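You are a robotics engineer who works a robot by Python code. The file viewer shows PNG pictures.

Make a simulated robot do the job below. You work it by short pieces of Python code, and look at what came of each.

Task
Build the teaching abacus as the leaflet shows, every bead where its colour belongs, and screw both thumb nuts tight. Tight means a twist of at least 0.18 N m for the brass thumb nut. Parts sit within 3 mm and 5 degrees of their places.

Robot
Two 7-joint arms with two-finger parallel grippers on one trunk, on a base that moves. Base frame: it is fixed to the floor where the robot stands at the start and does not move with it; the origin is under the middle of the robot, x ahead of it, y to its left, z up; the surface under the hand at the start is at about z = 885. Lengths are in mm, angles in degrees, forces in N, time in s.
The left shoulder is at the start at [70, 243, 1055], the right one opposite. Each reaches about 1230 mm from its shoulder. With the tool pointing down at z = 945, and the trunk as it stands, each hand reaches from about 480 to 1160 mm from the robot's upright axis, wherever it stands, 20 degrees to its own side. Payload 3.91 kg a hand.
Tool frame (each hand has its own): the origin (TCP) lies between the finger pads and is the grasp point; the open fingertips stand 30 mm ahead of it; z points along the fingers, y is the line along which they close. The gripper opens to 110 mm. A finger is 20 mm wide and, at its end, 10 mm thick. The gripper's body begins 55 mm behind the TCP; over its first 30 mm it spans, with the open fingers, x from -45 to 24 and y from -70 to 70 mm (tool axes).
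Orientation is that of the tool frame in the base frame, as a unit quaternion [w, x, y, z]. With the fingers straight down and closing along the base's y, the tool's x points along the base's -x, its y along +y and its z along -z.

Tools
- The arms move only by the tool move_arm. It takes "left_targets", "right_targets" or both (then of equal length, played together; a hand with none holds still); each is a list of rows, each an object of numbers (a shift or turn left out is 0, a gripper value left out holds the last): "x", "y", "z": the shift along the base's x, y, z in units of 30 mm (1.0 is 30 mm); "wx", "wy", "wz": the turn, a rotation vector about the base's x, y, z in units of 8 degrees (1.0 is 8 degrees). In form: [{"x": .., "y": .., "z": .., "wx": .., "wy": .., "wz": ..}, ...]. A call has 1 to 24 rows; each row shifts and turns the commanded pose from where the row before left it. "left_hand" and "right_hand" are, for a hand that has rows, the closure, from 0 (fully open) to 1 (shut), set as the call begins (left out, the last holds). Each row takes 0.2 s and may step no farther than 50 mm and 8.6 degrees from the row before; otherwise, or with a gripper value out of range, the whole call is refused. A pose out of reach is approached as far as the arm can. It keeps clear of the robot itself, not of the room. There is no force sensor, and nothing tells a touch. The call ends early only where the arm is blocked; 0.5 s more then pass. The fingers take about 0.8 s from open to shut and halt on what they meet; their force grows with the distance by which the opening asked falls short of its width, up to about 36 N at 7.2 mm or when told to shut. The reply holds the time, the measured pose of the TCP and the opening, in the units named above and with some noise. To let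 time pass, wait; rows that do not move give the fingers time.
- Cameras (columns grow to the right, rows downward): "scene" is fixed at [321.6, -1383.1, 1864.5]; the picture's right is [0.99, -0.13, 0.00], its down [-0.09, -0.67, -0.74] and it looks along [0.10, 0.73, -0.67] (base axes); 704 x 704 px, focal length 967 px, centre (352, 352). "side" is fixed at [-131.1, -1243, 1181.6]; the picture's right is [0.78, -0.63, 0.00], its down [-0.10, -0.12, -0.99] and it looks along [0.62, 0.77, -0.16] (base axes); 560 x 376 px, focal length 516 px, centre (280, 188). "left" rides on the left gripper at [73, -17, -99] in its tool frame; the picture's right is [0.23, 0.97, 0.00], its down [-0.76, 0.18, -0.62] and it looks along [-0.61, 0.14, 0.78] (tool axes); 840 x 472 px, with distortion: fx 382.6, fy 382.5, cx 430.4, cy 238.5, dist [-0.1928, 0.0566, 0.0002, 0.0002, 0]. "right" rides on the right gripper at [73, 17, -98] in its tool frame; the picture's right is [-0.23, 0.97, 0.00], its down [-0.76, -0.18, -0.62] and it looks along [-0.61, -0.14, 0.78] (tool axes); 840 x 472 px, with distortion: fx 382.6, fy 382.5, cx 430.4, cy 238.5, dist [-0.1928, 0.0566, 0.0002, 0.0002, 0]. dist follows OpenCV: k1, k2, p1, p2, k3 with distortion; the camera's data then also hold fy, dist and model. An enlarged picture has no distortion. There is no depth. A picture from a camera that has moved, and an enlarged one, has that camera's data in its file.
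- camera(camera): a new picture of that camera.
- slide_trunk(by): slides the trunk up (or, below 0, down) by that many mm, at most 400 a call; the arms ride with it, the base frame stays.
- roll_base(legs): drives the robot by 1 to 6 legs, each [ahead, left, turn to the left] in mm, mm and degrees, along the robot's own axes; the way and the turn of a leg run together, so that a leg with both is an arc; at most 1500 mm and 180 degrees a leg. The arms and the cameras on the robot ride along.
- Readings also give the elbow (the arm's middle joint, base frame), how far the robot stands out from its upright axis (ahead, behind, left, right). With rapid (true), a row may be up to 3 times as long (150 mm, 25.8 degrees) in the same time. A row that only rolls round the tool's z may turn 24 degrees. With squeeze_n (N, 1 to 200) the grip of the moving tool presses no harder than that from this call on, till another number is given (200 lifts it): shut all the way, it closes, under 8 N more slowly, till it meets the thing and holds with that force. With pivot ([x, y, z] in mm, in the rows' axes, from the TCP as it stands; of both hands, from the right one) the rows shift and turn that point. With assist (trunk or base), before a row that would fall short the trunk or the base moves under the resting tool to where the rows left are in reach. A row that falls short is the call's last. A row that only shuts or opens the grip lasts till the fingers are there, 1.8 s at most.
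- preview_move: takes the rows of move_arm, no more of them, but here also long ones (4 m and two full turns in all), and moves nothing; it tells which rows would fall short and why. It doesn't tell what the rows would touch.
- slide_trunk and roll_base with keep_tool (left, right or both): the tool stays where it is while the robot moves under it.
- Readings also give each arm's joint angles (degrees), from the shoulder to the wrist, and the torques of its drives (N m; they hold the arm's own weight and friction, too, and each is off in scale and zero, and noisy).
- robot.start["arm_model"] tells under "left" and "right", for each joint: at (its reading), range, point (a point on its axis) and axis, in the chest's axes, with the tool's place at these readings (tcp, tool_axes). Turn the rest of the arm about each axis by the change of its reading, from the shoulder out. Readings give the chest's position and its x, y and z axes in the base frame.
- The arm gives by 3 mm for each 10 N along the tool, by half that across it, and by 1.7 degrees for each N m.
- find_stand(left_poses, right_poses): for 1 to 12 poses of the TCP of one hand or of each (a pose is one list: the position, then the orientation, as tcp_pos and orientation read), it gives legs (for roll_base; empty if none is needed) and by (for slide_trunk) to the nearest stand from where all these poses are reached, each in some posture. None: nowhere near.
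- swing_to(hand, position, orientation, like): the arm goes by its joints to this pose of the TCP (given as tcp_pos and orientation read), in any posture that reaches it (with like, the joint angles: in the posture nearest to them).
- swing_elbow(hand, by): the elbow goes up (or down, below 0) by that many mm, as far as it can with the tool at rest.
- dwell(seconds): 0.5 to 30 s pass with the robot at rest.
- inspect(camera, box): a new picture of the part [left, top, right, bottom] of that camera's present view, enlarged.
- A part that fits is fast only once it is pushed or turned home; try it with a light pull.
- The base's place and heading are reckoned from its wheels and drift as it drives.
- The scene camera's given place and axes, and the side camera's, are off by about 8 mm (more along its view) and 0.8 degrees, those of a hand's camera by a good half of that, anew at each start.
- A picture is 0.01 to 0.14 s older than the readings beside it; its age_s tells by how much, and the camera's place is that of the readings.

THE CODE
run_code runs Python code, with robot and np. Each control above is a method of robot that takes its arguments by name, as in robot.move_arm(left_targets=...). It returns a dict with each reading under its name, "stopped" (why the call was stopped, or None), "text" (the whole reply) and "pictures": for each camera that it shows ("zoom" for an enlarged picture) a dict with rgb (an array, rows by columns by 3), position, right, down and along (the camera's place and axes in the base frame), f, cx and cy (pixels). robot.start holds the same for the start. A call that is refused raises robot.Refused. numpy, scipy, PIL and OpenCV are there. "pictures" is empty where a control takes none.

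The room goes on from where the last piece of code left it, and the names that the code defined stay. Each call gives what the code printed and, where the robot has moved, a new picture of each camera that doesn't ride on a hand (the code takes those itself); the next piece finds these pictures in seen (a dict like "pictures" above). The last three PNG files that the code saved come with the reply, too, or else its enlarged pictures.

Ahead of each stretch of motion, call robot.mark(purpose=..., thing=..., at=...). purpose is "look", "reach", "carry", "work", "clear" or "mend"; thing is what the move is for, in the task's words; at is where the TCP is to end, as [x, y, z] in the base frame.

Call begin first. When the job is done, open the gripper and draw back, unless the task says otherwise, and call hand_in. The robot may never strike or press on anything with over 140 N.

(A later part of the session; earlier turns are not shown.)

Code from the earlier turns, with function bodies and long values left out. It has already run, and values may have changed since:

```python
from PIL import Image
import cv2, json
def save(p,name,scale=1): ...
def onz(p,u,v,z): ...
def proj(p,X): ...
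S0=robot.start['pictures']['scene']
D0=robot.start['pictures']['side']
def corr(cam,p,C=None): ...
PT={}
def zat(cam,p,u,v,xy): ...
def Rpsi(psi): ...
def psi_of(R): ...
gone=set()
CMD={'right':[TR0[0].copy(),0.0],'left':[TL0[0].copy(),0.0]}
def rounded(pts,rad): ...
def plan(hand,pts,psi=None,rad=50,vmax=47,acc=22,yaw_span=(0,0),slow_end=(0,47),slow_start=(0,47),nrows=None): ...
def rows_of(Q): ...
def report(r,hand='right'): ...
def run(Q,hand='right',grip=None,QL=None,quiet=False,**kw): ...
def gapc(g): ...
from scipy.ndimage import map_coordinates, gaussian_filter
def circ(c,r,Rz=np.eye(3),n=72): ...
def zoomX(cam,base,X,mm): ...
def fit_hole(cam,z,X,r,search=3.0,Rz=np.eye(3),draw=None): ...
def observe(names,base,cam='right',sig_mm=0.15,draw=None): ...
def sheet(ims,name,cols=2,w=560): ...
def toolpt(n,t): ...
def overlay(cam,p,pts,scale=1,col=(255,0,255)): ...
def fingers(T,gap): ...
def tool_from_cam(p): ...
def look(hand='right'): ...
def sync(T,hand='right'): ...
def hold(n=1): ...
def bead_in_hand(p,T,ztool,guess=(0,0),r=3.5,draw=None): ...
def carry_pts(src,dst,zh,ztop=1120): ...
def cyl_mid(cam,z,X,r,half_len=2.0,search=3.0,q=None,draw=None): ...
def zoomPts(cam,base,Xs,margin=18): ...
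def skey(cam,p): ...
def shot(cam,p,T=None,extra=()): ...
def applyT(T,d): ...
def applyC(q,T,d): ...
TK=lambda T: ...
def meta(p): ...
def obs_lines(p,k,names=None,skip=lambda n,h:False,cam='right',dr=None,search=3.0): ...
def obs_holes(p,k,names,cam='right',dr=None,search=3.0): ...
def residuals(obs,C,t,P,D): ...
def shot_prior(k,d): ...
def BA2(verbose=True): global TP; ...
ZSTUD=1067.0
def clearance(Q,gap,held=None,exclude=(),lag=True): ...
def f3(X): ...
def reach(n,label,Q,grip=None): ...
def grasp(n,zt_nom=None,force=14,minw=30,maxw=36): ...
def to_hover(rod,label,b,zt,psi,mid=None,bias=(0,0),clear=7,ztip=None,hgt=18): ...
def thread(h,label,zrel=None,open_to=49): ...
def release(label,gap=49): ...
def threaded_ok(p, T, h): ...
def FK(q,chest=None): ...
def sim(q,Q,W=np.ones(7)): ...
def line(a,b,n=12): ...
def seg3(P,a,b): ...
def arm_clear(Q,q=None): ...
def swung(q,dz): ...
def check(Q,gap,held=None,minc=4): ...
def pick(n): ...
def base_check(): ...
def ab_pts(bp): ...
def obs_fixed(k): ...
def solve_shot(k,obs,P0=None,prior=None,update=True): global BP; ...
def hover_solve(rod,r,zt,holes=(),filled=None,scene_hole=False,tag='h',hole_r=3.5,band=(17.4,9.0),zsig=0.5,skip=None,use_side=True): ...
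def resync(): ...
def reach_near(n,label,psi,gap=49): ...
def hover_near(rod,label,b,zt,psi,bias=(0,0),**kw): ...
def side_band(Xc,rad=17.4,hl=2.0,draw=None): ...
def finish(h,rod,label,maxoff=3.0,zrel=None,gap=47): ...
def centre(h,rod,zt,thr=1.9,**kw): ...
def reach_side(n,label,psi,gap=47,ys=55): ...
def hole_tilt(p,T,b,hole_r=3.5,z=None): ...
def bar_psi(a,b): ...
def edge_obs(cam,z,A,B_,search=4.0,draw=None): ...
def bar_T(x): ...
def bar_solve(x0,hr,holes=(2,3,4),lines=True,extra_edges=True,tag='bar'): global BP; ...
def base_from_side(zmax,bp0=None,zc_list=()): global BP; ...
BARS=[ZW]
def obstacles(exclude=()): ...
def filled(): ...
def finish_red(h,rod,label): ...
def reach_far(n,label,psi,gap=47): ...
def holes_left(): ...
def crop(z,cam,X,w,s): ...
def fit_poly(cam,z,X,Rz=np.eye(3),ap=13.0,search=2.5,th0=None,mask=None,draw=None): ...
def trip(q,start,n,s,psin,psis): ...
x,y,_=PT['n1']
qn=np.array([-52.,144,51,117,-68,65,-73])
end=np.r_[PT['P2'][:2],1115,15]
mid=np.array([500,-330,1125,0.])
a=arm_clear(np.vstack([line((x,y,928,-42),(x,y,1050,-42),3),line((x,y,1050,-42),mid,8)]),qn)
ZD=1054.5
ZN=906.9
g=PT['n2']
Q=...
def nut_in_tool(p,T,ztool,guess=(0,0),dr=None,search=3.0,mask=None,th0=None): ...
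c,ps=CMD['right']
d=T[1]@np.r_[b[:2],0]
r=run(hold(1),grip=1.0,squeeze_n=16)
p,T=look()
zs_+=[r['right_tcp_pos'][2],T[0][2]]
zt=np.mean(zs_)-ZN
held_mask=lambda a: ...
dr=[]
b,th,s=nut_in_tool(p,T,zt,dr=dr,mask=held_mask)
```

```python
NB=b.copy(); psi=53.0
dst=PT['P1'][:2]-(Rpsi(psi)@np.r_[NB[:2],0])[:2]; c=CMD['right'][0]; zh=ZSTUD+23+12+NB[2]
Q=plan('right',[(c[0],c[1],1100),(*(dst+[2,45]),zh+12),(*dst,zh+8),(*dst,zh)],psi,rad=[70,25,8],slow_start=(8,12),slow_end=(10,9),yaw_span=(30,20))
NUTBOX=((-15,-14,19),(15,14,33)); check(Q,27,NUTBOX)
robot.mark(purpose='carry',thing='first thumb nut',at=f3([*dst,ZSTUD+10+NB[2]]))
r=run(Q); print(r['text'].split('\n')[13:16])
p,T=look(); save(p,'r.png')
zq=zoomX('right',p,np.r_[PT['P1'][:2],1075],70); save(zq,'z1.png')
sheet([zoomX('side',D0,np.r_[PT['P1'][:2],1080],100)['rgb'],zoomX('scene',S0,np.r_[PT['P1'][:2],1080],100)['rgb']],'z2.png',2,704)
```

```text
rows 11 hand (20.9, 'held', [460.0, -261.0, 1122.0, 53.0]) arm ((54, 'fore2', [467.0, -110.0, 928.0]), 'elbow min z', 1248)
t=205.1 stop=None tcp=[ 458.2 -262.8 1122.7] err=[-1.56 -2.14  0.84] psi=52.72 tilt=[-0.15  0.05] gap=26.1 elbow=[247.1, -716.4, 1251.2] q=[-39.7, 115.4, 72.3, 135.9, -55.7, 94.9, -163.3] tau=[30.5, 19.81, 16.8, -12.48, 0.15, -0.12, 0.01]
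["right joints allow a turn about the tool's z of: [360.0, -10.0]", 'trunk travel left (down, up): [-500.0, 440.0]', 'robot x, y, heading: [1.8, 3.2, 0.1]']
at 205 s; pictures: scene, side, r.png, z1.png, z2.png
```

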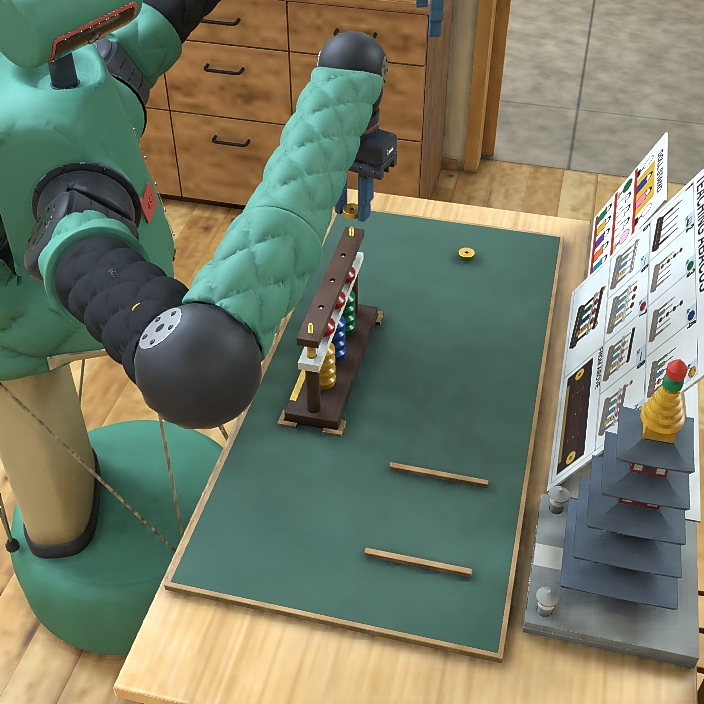

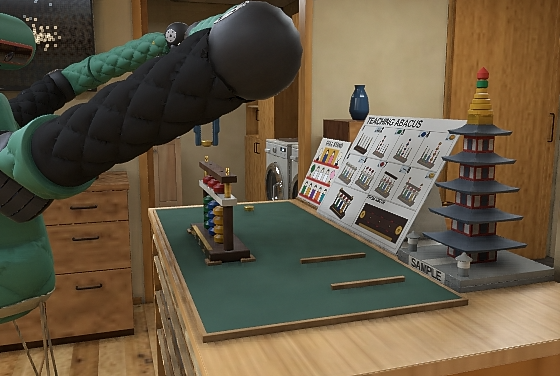

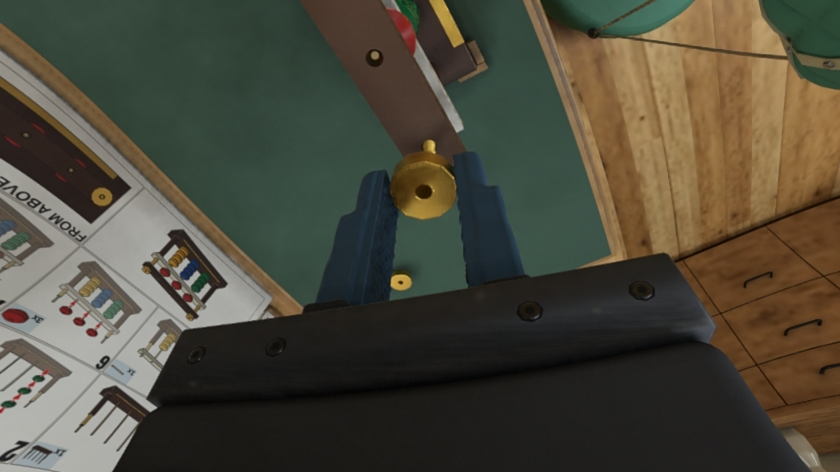

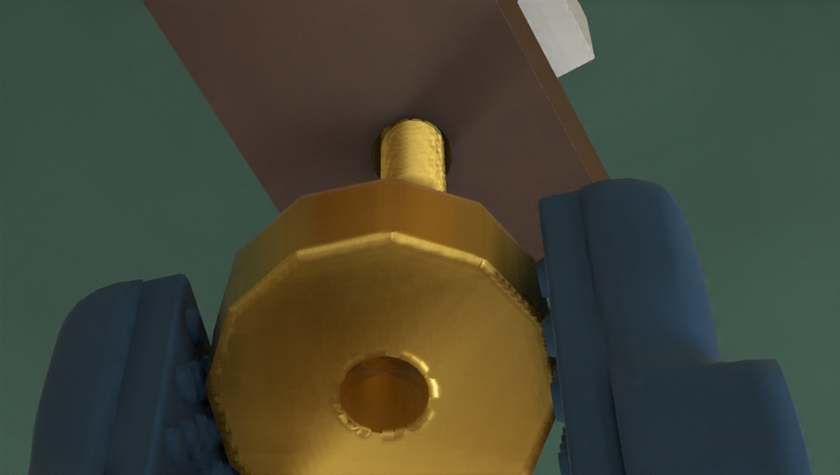

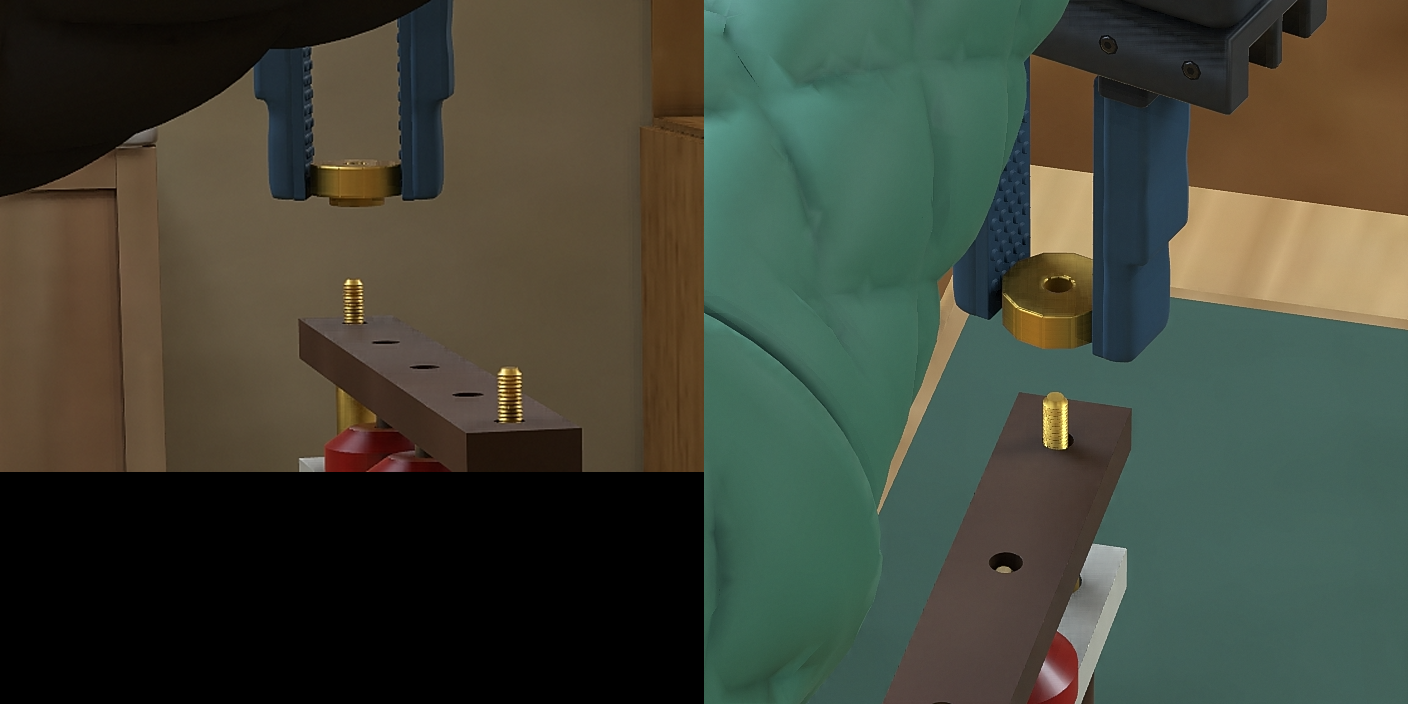

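```python
def fit_disc(cam,z,X,r,search=1.5,sign=1):
    """centre of a bright flat (stud tip), by gradient along its outline"""
    q=corr(cam,z); im=gaussian_filter(np.asarray(z['rgb'],float).mean(2),0.8)
    S=lambda P:(lambda U:map_coordinates(im,[U[...,1]-.5,U[...,0]-.5],order=1))(proj(q,P))
    best=max(((np.sqrt(np.abs(S(circ(X+[dx,dy,0],r-0.25,n=36))-S(circ(X+[dx,dy,0],r+0.25,n=36)))).mean(),dx,dy) for dx in np.arange(-search,search+.01,0.1) for dy in np.arange(-search,search+.01,0.1)))
    return np.array(best[1:])
def nut_world(Xtop,psi,draw=True,poly=True,hub=True):
    """Xtop: guess of the centre of the nut's top face"""
    Xtop=np.array(Xtop,float); zs=zoomX('side',D0,Xtop-[0,0,12],100); zc=zoomX('scene',S0,Xtop-[0,0,12],100); qs=corr('side',zs); qc=corr('scene',zc)
    Is=np.ascontiguousarray(zs['rgb']).astype(np.uint8).copy(); dr=[]
    v=Xtop[:2]-qs['position'][:2]; v/=np.linalg.norm(v); v3=np.r_[v,0]; lat=np.array([-v[1],v[0],0])
    for it in range(2):
        A=Xtop-[0,0,12]-v3*7.5
        m,g=edge_obs('side',zs,A+lat*4,A-lat*4,search=6 if it==0 else 2.5,draw=Is if it else None); zb=zat('side',zs,*m,A)[0]
        Xtop[2]=zb+12
        mm=cyl_mid('side',zs,Xtop-[0,0,10.8],7.85,half_len=0.5,search=2.5 if it==0 else 0.8,draw=Is if it else None)
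        Xtop+=lat*mm[1]
        if poly:
            mk=lambda a:(np.abs(np.cos(np.radians(a-psi-90)))<0.8)
            x,s=fit_poly('scene',zc,Xtop,search=2.4 if it==0 else 0.6,th0=(psi+15)%30-15,mask=mk,draw=dr if it else None)
            Xs=Xtop+[x[0],x[1],0]; d=Xs-Xtop; Xtop=Xtop+v3*(d@v3)
    if poly: print('scene vs side lateral',round(d@lat,2),'flat angle',round(x[2],1),'hub r',round(mm[2],2))
    if draw: sheet([Is[100:280,190:370]]+[i[262:442,262:442] for i in dr],'z1.png',2,540)
    return Xtop
def stud_world(n):
    X=np.r_[PT[n][:2],ZSTUD]; zs=zoomX('side',D0,X,100); zc=zoomX('scene',S0,X,100); qs=corr('side',zs)
    v=X[:2]-qs['position'][:2]; v/=np.linalg.norm(v); v3=np.r_[v,0]; lat=np.array([-v[1],v[0],0])
    m,g=edge_obs('side',zs,X+v3*1.9+lat*1.2,X+v3*1.9-lat*1.2,search=4); X[2]=zat('side',zs,*m,X+v3*1.9)[0]
    ms=cyl_mid('side',zs,X-[0,0,5],2.8,half_len=3,search=1.2); mc=cyl_mid('scene',zc,X-[0,0,5],2.93,half_len=3,search=1.2)
    d=fit_disc('scene',zc,X,1.9); print('stud top z',X[2],'side lat',np.round(ms[1:3],2),'scene lat',np.round(mc[1:3],2),'disc',d,'disc along',round(d@v,2),'lat',round(d@lat[:2],2))
    u,w=proj(corr('scene',zc),X+np.r_[d,0]); I=cv2.resize(zc['rgb'][int(w)-40:int(w)+40,int(u)-40:int(u)+40].astype(np.uint8),None,fx=8,fy=8,interpolation=cv2.INTER_CUBIC)
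    for a,b_ in (proj(corr('scene',zc),circ(X+np.r_[d,0],1.9,n=24))-[int(u)-40,int(w)-40])*8: cv2.circle(I,(int(a),int(b_)),2,(255,0,255),-1)
    Image.fromarray(I).save('z2.png')
    return X+lat*ms[1]+v3*(d@v)
SW=stud_world('P1'); print('stud',SW,'model',PT['P1'])
NW=nut_world(np.r_[PT['P1'][:2]+[0,-1.5],1122.3-NB[2]],53); print('nut',NW,'off',SW[:2]-NW[:2],'gap',NW[2]-12-SW[2])
mk=lambda a:np.abs(np.sin(np.radians(a)))<0.95
print(nut_in_tool(p,T,NB[2],guess=NB[:2],mask=mk,search=0.9,th0=0))
Xs=T[0]+T[1]@np.r_[NB[:2],NB[2]+NW[2]-1059]; m=cyl_mid('right',zq,Xs,2.93,half_len=1.5,search=3.5); print('hand cam stud lateral',np.round(m[1:3],2))
```

```text
stud top z 1067.2 side lat [-0.1  2.5] scene lat [0.16 2.85] disc [-0.2  0.2] disc along 0.07 lat 0.27
stud [ 458.85 -261.87 1067.2 ] model [ 458.74 -261.88 1064.92]
scene vs side lateral -0.91 flat angle -7.0 hub r 7.78
nut [ 458.76 -264.93 1101.36] off [0.1  3.06] gap 22.159999999999854
(array([ 1.55,  0.14, 19.86]), np.float64(-0.15542750643551884), np.float64(5.824866296036855))
hand cam stud lateral [2.43 2.89]
at 205 s; pictures: z2.png, z1.png
```

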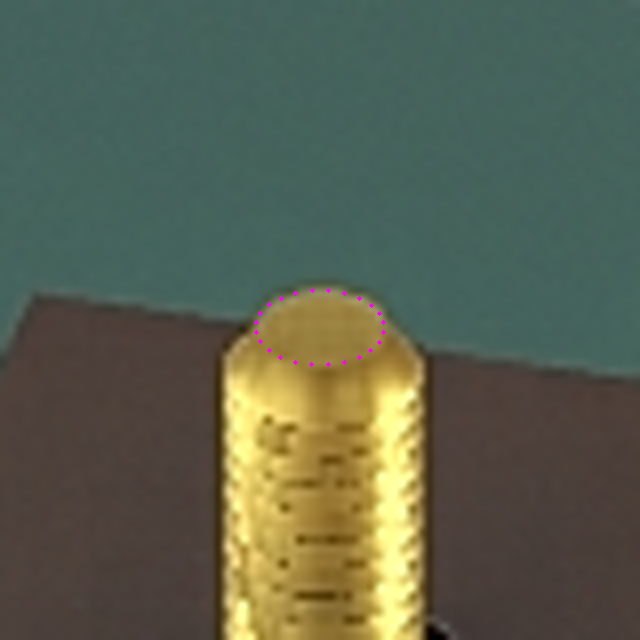

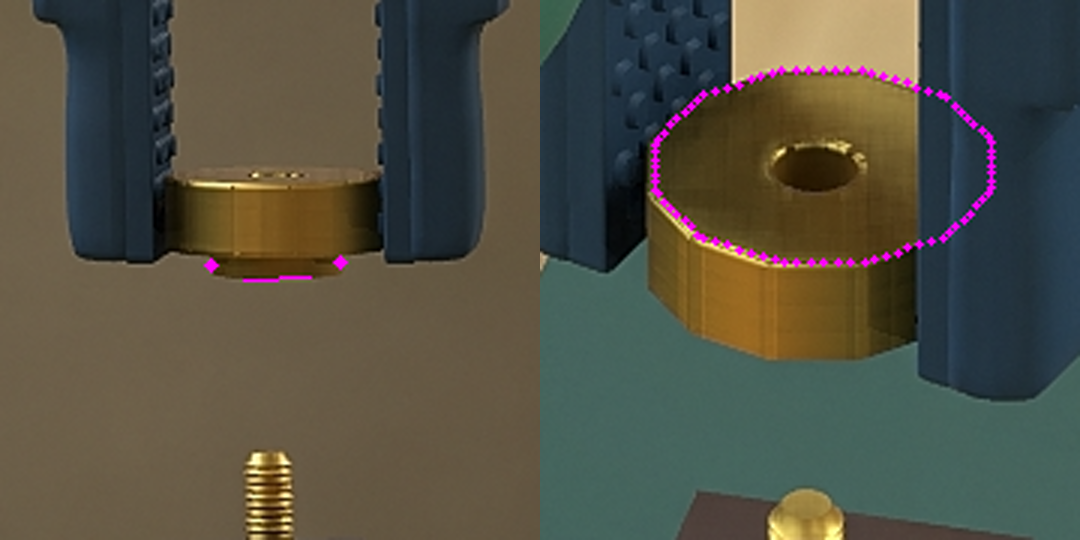

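```python
def nut_world(Xtop,psi,draw=True,poly=True):
    Xtop=np.array(Xtop,float); zs=zoomX('side',D0,Xtop-[0,0,12],100); zc=zoomX('scene',S0,Xtop-[0,0,12],100); qs=corr('side',zs); qc=corr('scene',zc)
    Is=np.ascontiguousarray(zs['rgb']).astype(np.uint8).copy(); dr=[]
    v=Xtop[:2]-qs['position'][:2]; v/=np.linalg.norm(v); v3=np.r_[v,0]; lat=np.array([-v[1],v[0],0])
    for it in range(2):
        A=Xtop-[0,0,12]-v3*6.2
        zb=[]
        for s_ in(1,-1):
            m,g=edge_obs('side',zs,A+lat*s_*3.6,A+lat*s_*5.6,search=5 if it==0 else 2.5,draw=Is if it else None); zb.append(zat('side',zs,*m,A+lat*s_*4.6)[0])
        Xtop[2]=np.mean(zb)+12
        mm=cyl_mid('side',zs,Xtop-[0,0,10.8],7.85,half_len=0.5,search=2.5 if it==0 else 0.8,draw=Is if it else None)
        Xtop+=lat*mm[1]
        if poly:
            c,rr,e,sc=fit_hole('scene',zc,Xtop,3.45,search=2.5 if it==0 else 1,draw=dr if it else None)
            d=onz(qc,*c,Xtop[2])-Xtop; Xtop=Xtop+v3*(d@v3)
    if poly: print('scene vs side lateral',round(d@lat,2),'hole r',round(rr,2),'e',round(e,2),'hub r',round(mm[2],2),'zb',zb)
    if draw: sheet([Is[100:280,190:370]]+[i[262:442,262:442] for i in dr],'z1.png',2,540)
    return Xtop
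print('again',nut_world(NW,53))
c,ps=CMD['right']
r=run(plan('right',[(c[0]+0.1,c[1]+2.7,c[2]-8),(c[0]+0.1,c[1]+2.7,c[2]-19)],rad=5,vmax=8,acc=6,slow_end=(4,4)))
NW=nut_world(NW+[0.1,3.1,-19],53); print('nut',NW,'off',SW[:2]-NW[:2],'gap',NW[2]-12-SW[2])
```

```text
scene vs side lateral -0.55 hole r 3.17 e 0.28 hub r 7.78 zb [np.float64(1089.48), np.float64(1089.47)]
again [ 458.34 -265.61 1101.47]
t=206.4 stop=None tcp=[ 459.6 -259.2 1102.2] err=[-0.26 -1.24 -0.66] psi=52.72 tilt=[-0.1   0.21] gap=26.1 elbow=[251.0, -714.8, 1243.3] q=[-41.6, 115.4, 72.1, 137.2, -57.6, 93.4, -162.5] tau=[30.41, 18.81, 16.6, -12.49, 0.07, -0.04, -0.14]
scene vs side lateral -0.16 hole r 3.2 e 0.23 hub r 7.75 zb [np.float64(1070.23), np.float64(1070.3)]
nut [ 458.89 -260.83 1082.26] off [-0.04 -1.04] gap 3.064999999999827
at 206 s; pictures: scene, side, z1.png
```

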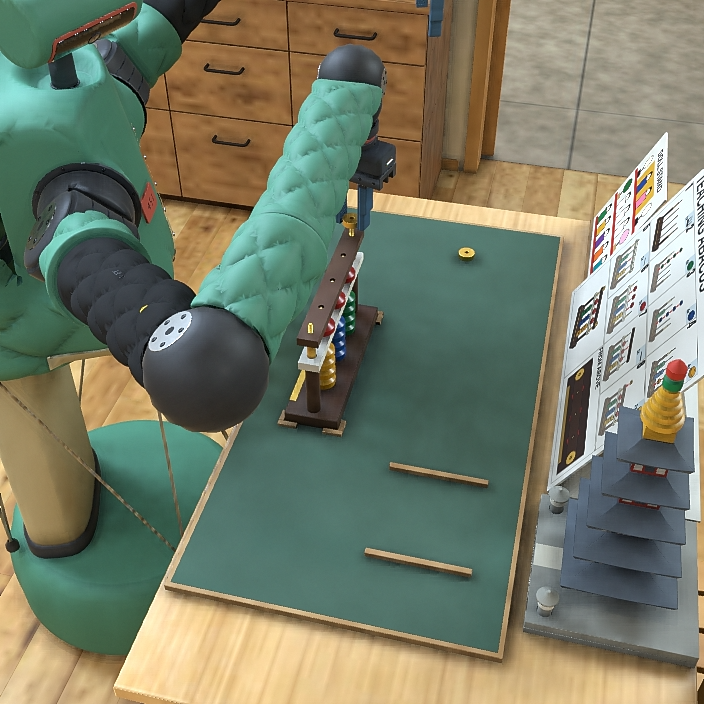

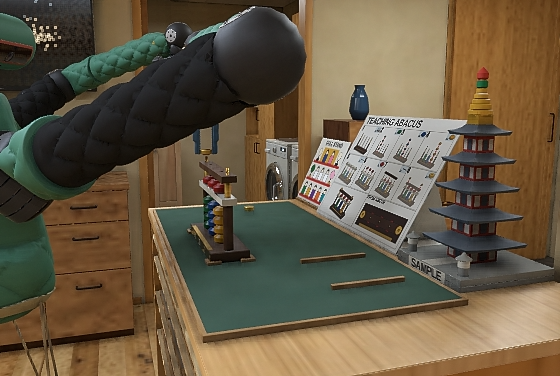

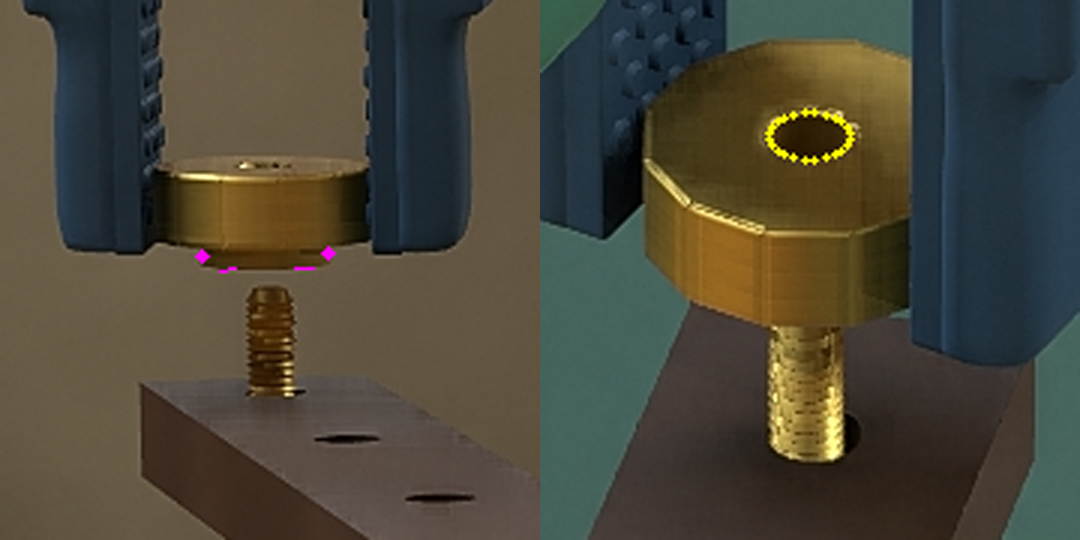

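```python
c,ps=CMD['right']
r=run(plan('right',[(c[0]-0.25,c[1]-1.1,c[2]-1.2),(c[0]-0.25,c[1]-1.1,c[2]-5.3)],rad=0.6,vmax=2,acc=2))
NW=nut_world(NW+[0,-1.1,-5],53); print('nut',NW,'off',SW[:2]-NW[:2]-[0.23,0.39],'gap',NW[2]-12-SW[2])
p,T=look(); print(nut_in_tool(p,T,NB[2],guess=NB[:2],mask=mk,search=0.9,th0=0))
```

```text
t=207.3 stop=None tcp=[ 459.9 -261.2 1096.3] err=[ 0.29 -2.14 -1.26] psi=52.72 tilt=[-0.15  0.05] gap=26.1 elbow=[252.1, -719.2, 1243.0] q=[-41.8, 115.2, 71.7, 137.5, -58.0, 93.1, -162.4] tau=[29.6, 18.48, 16.57, -12.85, -0.14, -0.39, -0.16]
scene vs side lateral -0.23 hole r 3.21 e 0.24 hub r 7.71 zb [np.float64(1064.78), np.float64(1064.73)]
nut [ 458.31 -261.72 1076.76] off [ 0.31 -0.54] gap -2.4449999999999363
(array([ 1.54,  0.14, 19.86]), np.float64(-0.038013803717639405), np.float64(5.861519030461374))
at 207 s; pictures: scene, side, z1.png
```

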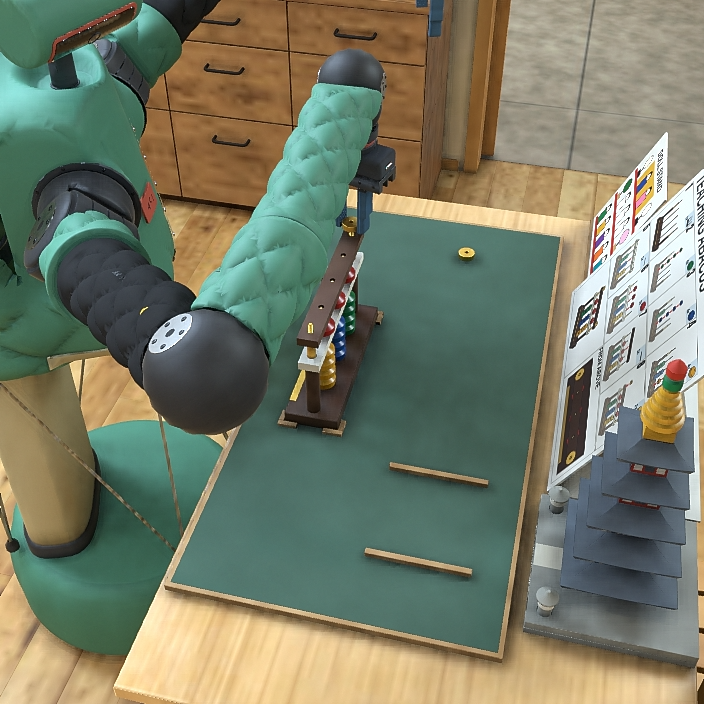

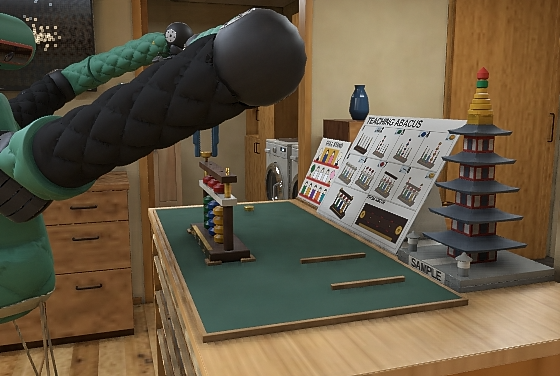

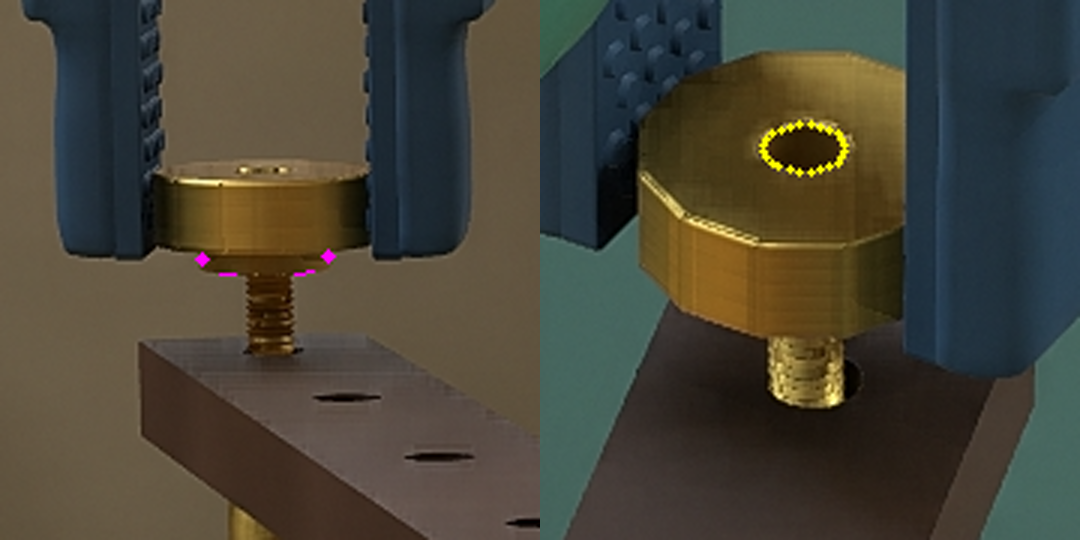

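```python
c,ps=CMD['right']
r=run(plan('right',[(c[0]+0.25,c[1]-0.35,c[2]-3)],vmax=1.5,acc=2))
NW=nut_world(NW+[0.2,-0.3,-2],53); print('nut',NW,'off',SW[:2]-NW[:2]-[0.23,0.39],'gap',NW[2]-12-SW[2])
p,T=look(); print(nut_in_tool(p,T,NB[2],guess=NB[:2],mask=mk,search=0.9,th0=0))
```

```text
t=208.4 stop=None tcp=[ 460.4 -260.6 1092.7] err=[ 0.54 -1.19 -1.86] psi=52.72 tilt=[-0.15  0.05] gap=26.1 elbow=[254.9, -719.1, 1242.8] q=[-42.0, 115.1, 71.5, 137.7, -58.4, 92.9, -162.5] tau=[30.21, 19.48, 16.88, -11.88, -0.15, -0.32, -0.05]
scene vs side lateral -0.36 hole r 3.24 e 0.34 hub r 7.8 zb [np.float64(1062.0), np.float64(1061.88)]
nut [ 458.87 -262.43 1073.94] off [-0.25  0.17] gap -5.259999999999991
(array([ 1.54,  0.14, 19.86]), np.float64(-0.05565614476133085), np.float64(6.145107702516918))
at 208 s; pictures: scene, side, z1.png
```

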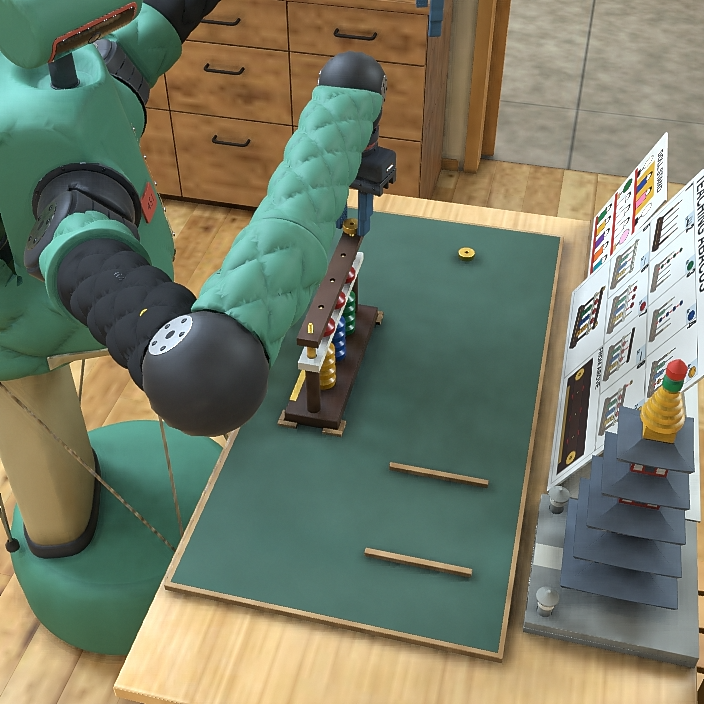

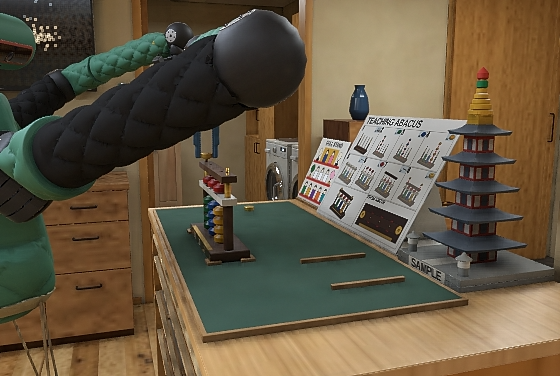

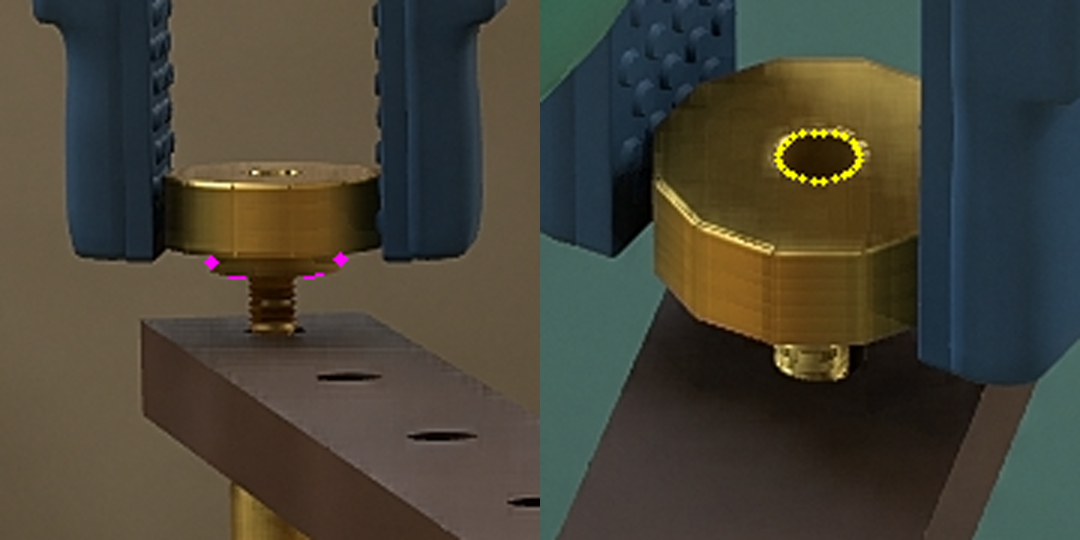

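```python
c,ps=CMD['right']
r=run(plan('right',[(c[0]-0.1,c[1]+0.05,c[2]-3)],vmax=1.5,acc=2))
NW=nut_world(NW+[0,0,-2],53); print('nut',NW,'off',SW[:2]-NW[:2]-[0.23,0.39],'on',NW[2]-12-SW[2],'above bar',NW[2]-12-ZD)
p,T=look(); print(nut_in_tool(p,T,NB[2],guess=NB[:2],mask=mk,search=0.9,th0=0))
```

```text
t=209.4 stop=None tcp=[ 459.  -261.1 1091.5] err=[-0.76 -1.74 -0.06] psi=52.72 tilt=[-0.31  0.1 ] gap=26.1 elbow=[254.5, -715.7, 1242.7] q=[-42.2, 115.1, 71.2, 137.7, -58.6, 92.8, -162.5] tau=[29.36, 19.42, 16.15, -12.74, -0.6, -0.7, -0.12]
scene vs side lateral -0.26 hole r 3.21 e 0.22 hub r 7.72 zb [np.float64(1058.52), np.float64(1058.43)]
nut [ 458.61 -262.43 1070.47] off [0.01 0.17] on -8.725000000000136 above bar 3.974999999999909
(array([ 1.88,  0.2 , 19.86]), np.float64(0.629915276635602), np.float64(5.966967752519096))
at 209 s; pictures: scene, side, z1.png
```

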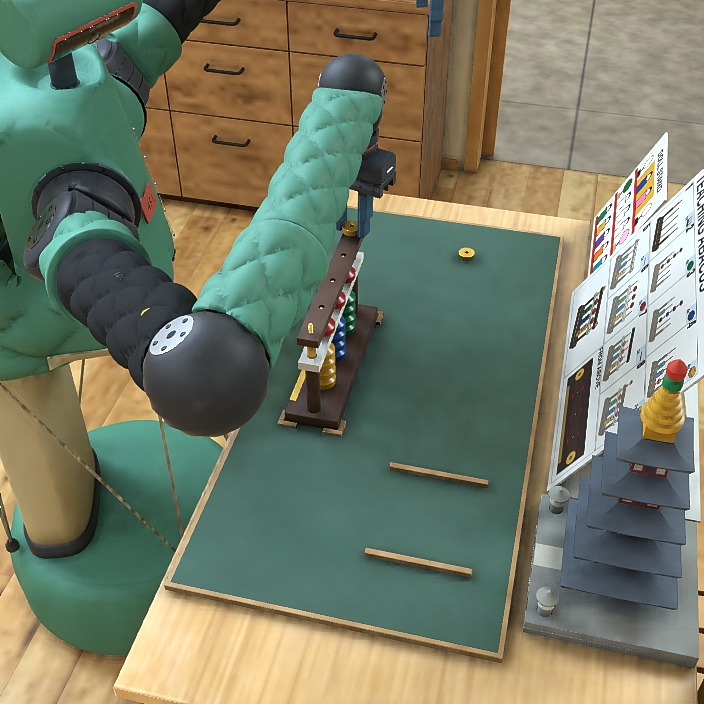

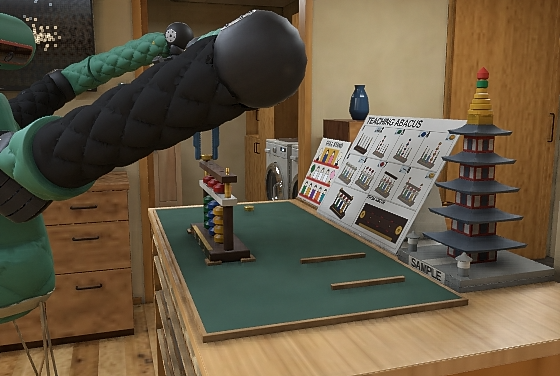

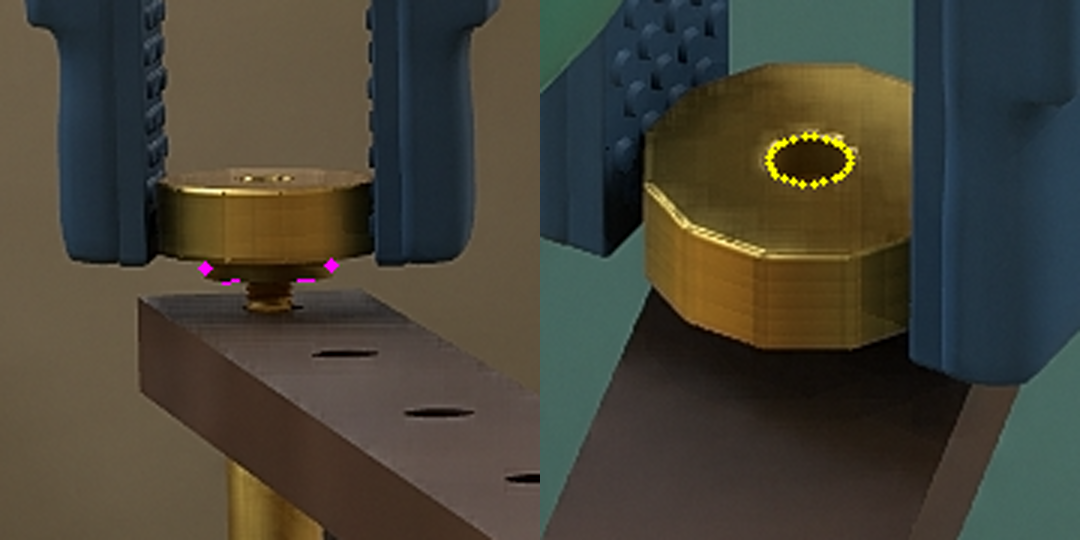

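```python
def arc(dpsi,ecc,dz,step=8.4):
    c,ps=CMD['right']; e=np.r_[ecc[:2],0]; piv=c+Rpsi(ps)@e; n=int(np.ceil(abs(dpsi)/step))
    return np.array([np.r_[piv-Rpsi(ps+dpsi*t)@e+[0,0,dz*t],ps+dpsi*t] for t in np.linspace(0,1,n+1)])
def nut_z(zguess,stud,draw=True,name='z1.png',r_hub=7.85):
    X=np.r_[stud[:2],zguess]; zs=zoomX('side',D0,X,100); qs=corr('side',zs); u,w=proj(qs,X)
    I=cv2.resize(zs['rgb'][int(w)-70:int(w)+40,int(u)-90:int(u)+90].astype(np.uint8),None,fx=5,fy=5,interpolation=cv2.INTER_CUBIC)
    if draw: Image.fromarray(I).save(name)
    return zs,I
robot.mark(purpose='work',thing='first thumb nut',at=f3(CMD['right'][0]))
ECC=np.array([1.7,0.15])
r=run(arc(-180,ECC,-0.5))
NW2=nut_world(NW+[0,0,-0.5],CMD['right'][1]); print('nut',NW2,'off',SW[:2]-NW2[:2]-[0.23,0.39],'above bar',NW2[2]-12-ZD)
p,T=look(); print(nut_in_tool(p,T,NB[2],guess=NB[:2],mask=mk,search=0.9))
```

```text
t=214.2 stop=None tcp=[ 457.3 -262.6 1089.4] err=[-0.18 -0.7  -1.66] psi=-127.18 tilt=[ 0.05 -0.1 ] gap=26.1 elbow=[200.1, -695.1, 1320.5] q=[-22.2, 120.1, 48.4, 138.1, -55.4, 83.6, 11.3] tau=[25.58, 22.43, 16.02, -14.05, -0.43, -1.12, 0.01]
scene vs side lateral -0.29 hole r 3.29 e 0.37 hub r 7.75 zb [np.float64(1058.02), np.float64(1057.96)]
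nut [ 458.77 -262.46 1069.99] off [-0.15  0.2 ] above bar 3.490000000000009
(array([ 1.76,  0.21, 19.86]), np.float64(0.5742112338353742), np.float64(6.622779009049788))
at 214 s; pictures: scene, side, z1.png
```

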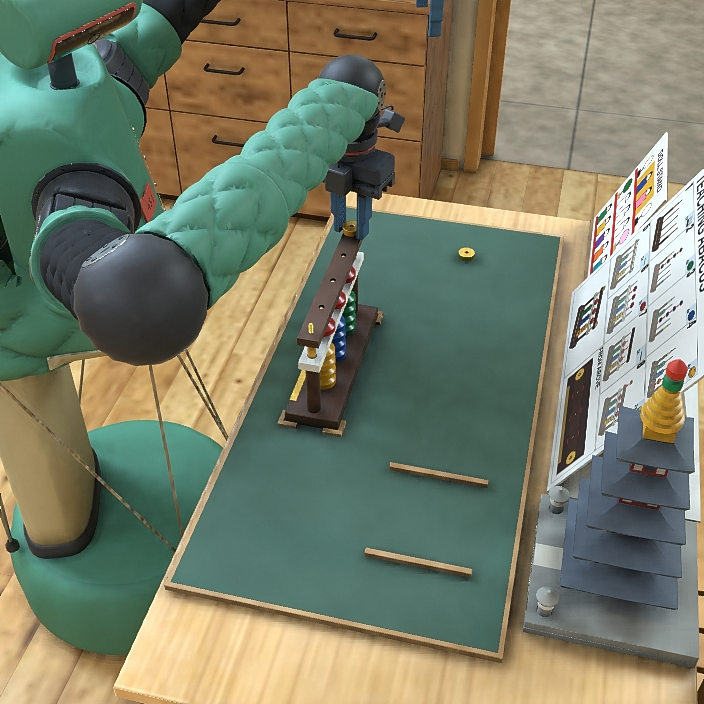

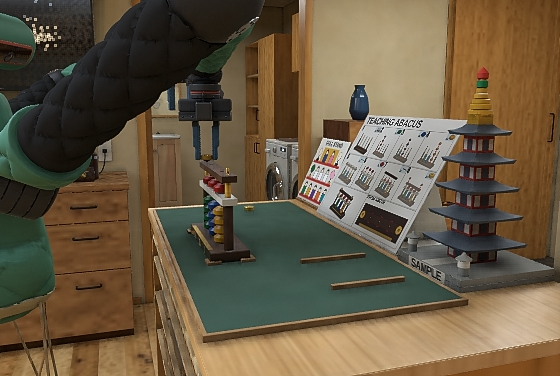

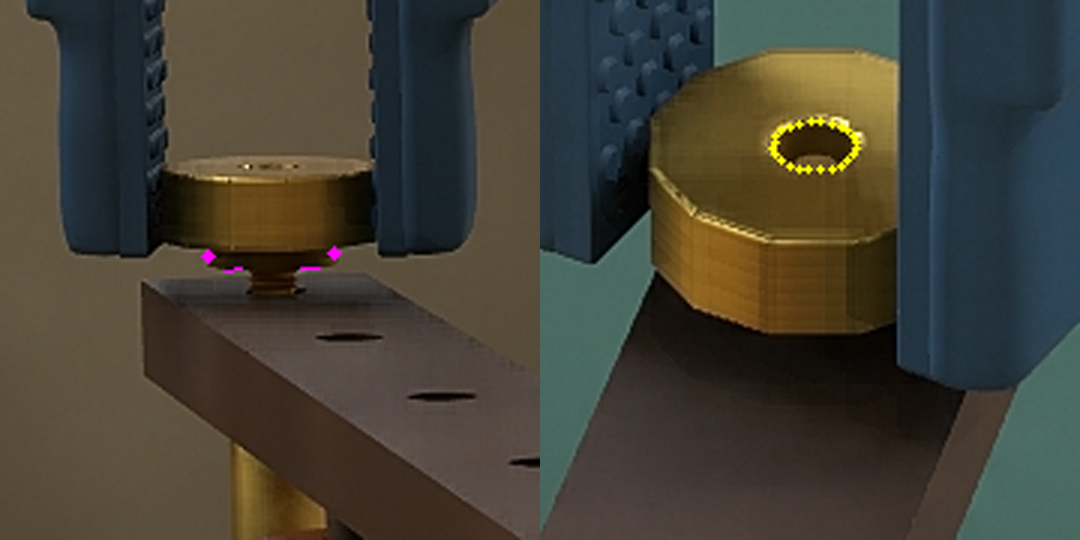

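```python
r=run(arc(-156,ECC,-0.43))
p,T=look(); print(nut_in_tool(p,T,NB[2],guess=NB[:2],mask=mk,search=0.9))
r=run(hold(1),grip=gapc(38))
p,T=look(); dr=[]; print(nut_in_tool(p,T,NB[2],guess=NB[:2],search=1.8,dr=dr)); sheet(dr,'z2.png',1,840)
zs,I=nut_z(1057.5,SW)
```

```text
t=218.3 stop=None tcp=[ 458.7 -260.3 1091.2] err=[-0.45 -1.29  0.57] psi=76.93 tilt=[-0.34 -0.12] gap=26.1 elbow=[126.7, -593.6, 1462.4] q=[-3.1, 138.1, 22.7, 137.8, -44.6, 65.8, 152.2] tau=[22.29, 18.0, 13.84, -19.02, 0.26, -1.09, -0.15]
(array([ 1.9 ,  0.2 , 19.86]), np.float64(0.5054392578585443), np.float64(5.491622676788939))
t=219.7 stop=None tcp=[ 459.1 -260.5 1091.6] err=[-0.05 -1.49  0.97] psi=76.93 tilt=[ 0.23 -0.11] gap=38.3 elbow=[124.1, -595.4, 1461.4] q=[-2.9, 138.0, 22.6, 137.9, -44.8, 65.6, 152.3] tau=[21.41, 18.83, 12.42, -15.51, -0.02, 0.14, -0.12]
(array([ 3.41,  1.24, 19.86]), np.float64(0.5140352493535758), np.float64(5.194132887274887))
at 220 s; pictures: scene, side, z2.png, z1.png
```

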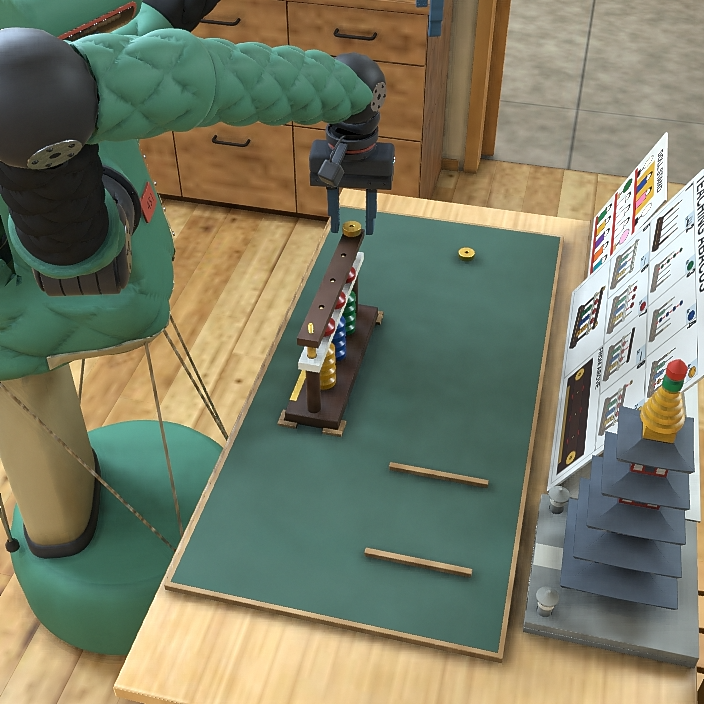

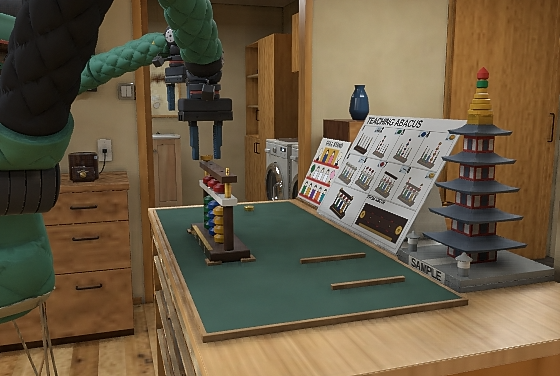

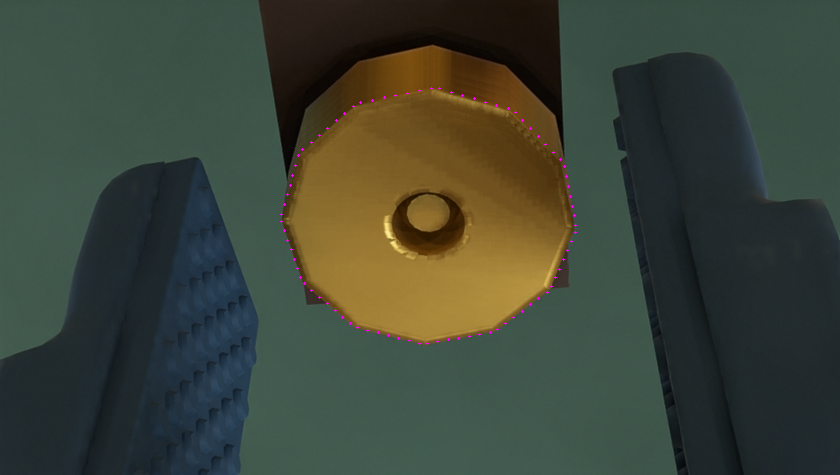

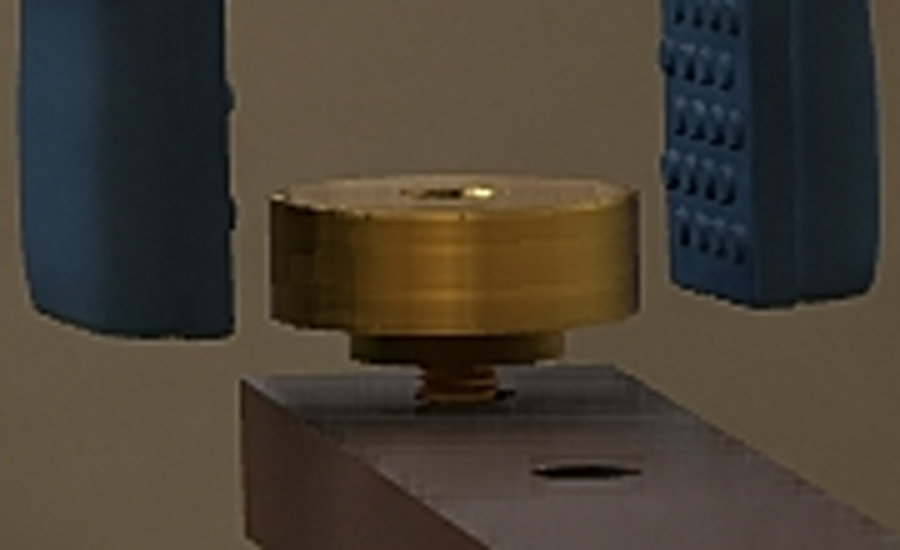

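```python
def nut_h(stud,guess):
    X=np.r_[stud[:2],ZD+guess]; zs=zoomX('side',D0,X,100); qs=corr('side',zs)
    v=X[:2]-qs['position'][:2]; v/=np.linalg.norm(v); v3=np.r_[v,0]; lat=np.array([-v[1],v[0],0]); out=[]
    for hz,dist,w in((12,13.0,4),(3.0,13.0,4)):
        A=X+[0,0,hz]-v3*dist; m,g=edge_obs('side',zs,A+lat*w,A-lat*w,search=2.6); out.append(round(float(zat('side',zs,*m,A)[0]-ZD-hz),2))
    A=X-v3*6.2; zb=[]
    for s_ in(1,-1):
        m,g=edge_obs('side',zs,A+lat*s_*3.6,A+lat*s_*5.6,search=2.6); zb.append(round(float(zat('side',zs,*m,A+lat*s_*4.6)[0]-ZD),2))
    return out+zb
TURN=336.0
print('height',nut_h(SW,3.05))
def roll(dpsi,shift=(0,0,0),step=23.8,grip=None,**kw):
    c,ps=CMD['right']; sg=np.sign(dpsi); Q=[np.r_[c,ps]]
    if np.abs(shift).max()>0:
        d=sg*min(8,abs(dpsi)); Q.append(np.r_[c+np.array(shift),ps+d]); dpsi-=d
    n=int(np.ceil(abs(dpsi)/step)); q0=Q[-1]
    Q+=[q0+[0,0,0,dpsi*(i+1)/n] for i in range(n)]
    return run(np.array(Q),grip=grip,**kw)
c,ps=CMD['right']; sh=Rpsi(ps)@np.r_[2.1,0.6,0]
print(robot.preview_move(right_targets=[{'wz':330/14/8}]*14)['text'])
r=roll(330,sh)
def nut_tool3(p,T,ztool,guess=(0,0),dr=None,mask=None,search=2.4):
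    """like nut_in_tool, and the depth from the outline's size"""
    b,th,s=nut_in_tool(p,T,ztool,guess,dr=dr,search=search,mask=mask); return b,th,s
p,T=look(); zt=np.mean([T[0][2],r['right_tcp_pos'][2]])-(ZD+3.05+12)
dr=[]; b,th,s=nut_in_tool(p,T,zt,dr=dr); print(b,th,s); sheet(dr,'z2.png',1,840); print('height',nut_h(SW,3.05)); nut_z(1057.5,SW);
```

```text
height [2.41, 2.9, 3.01, 2.86]
every row is in reach
t=223.9 stop=None tcp=[ 458.1 -262.5 1089.9] err=[ 0.01 -1.58 -0.73] psi=46.88 tilt=[-0.3   0.12] gap=38.3 elbow=[254.1, -719.0, 1238.5] q=[-42.9, 114.6, 72.4, 138.0, -58.6, 93.3, -156.4] tau=[29.37, 19.43, 15.94, -11.58, 0.0, -0.13, -0.02]
[-0.75 -0.07 20.82] -0.3824064224753787 6.262993843986301
height [2.36, 2.93, 3.01, 2.87]
at 224 s; pictures: scene, side, z2.png, z1.png
```

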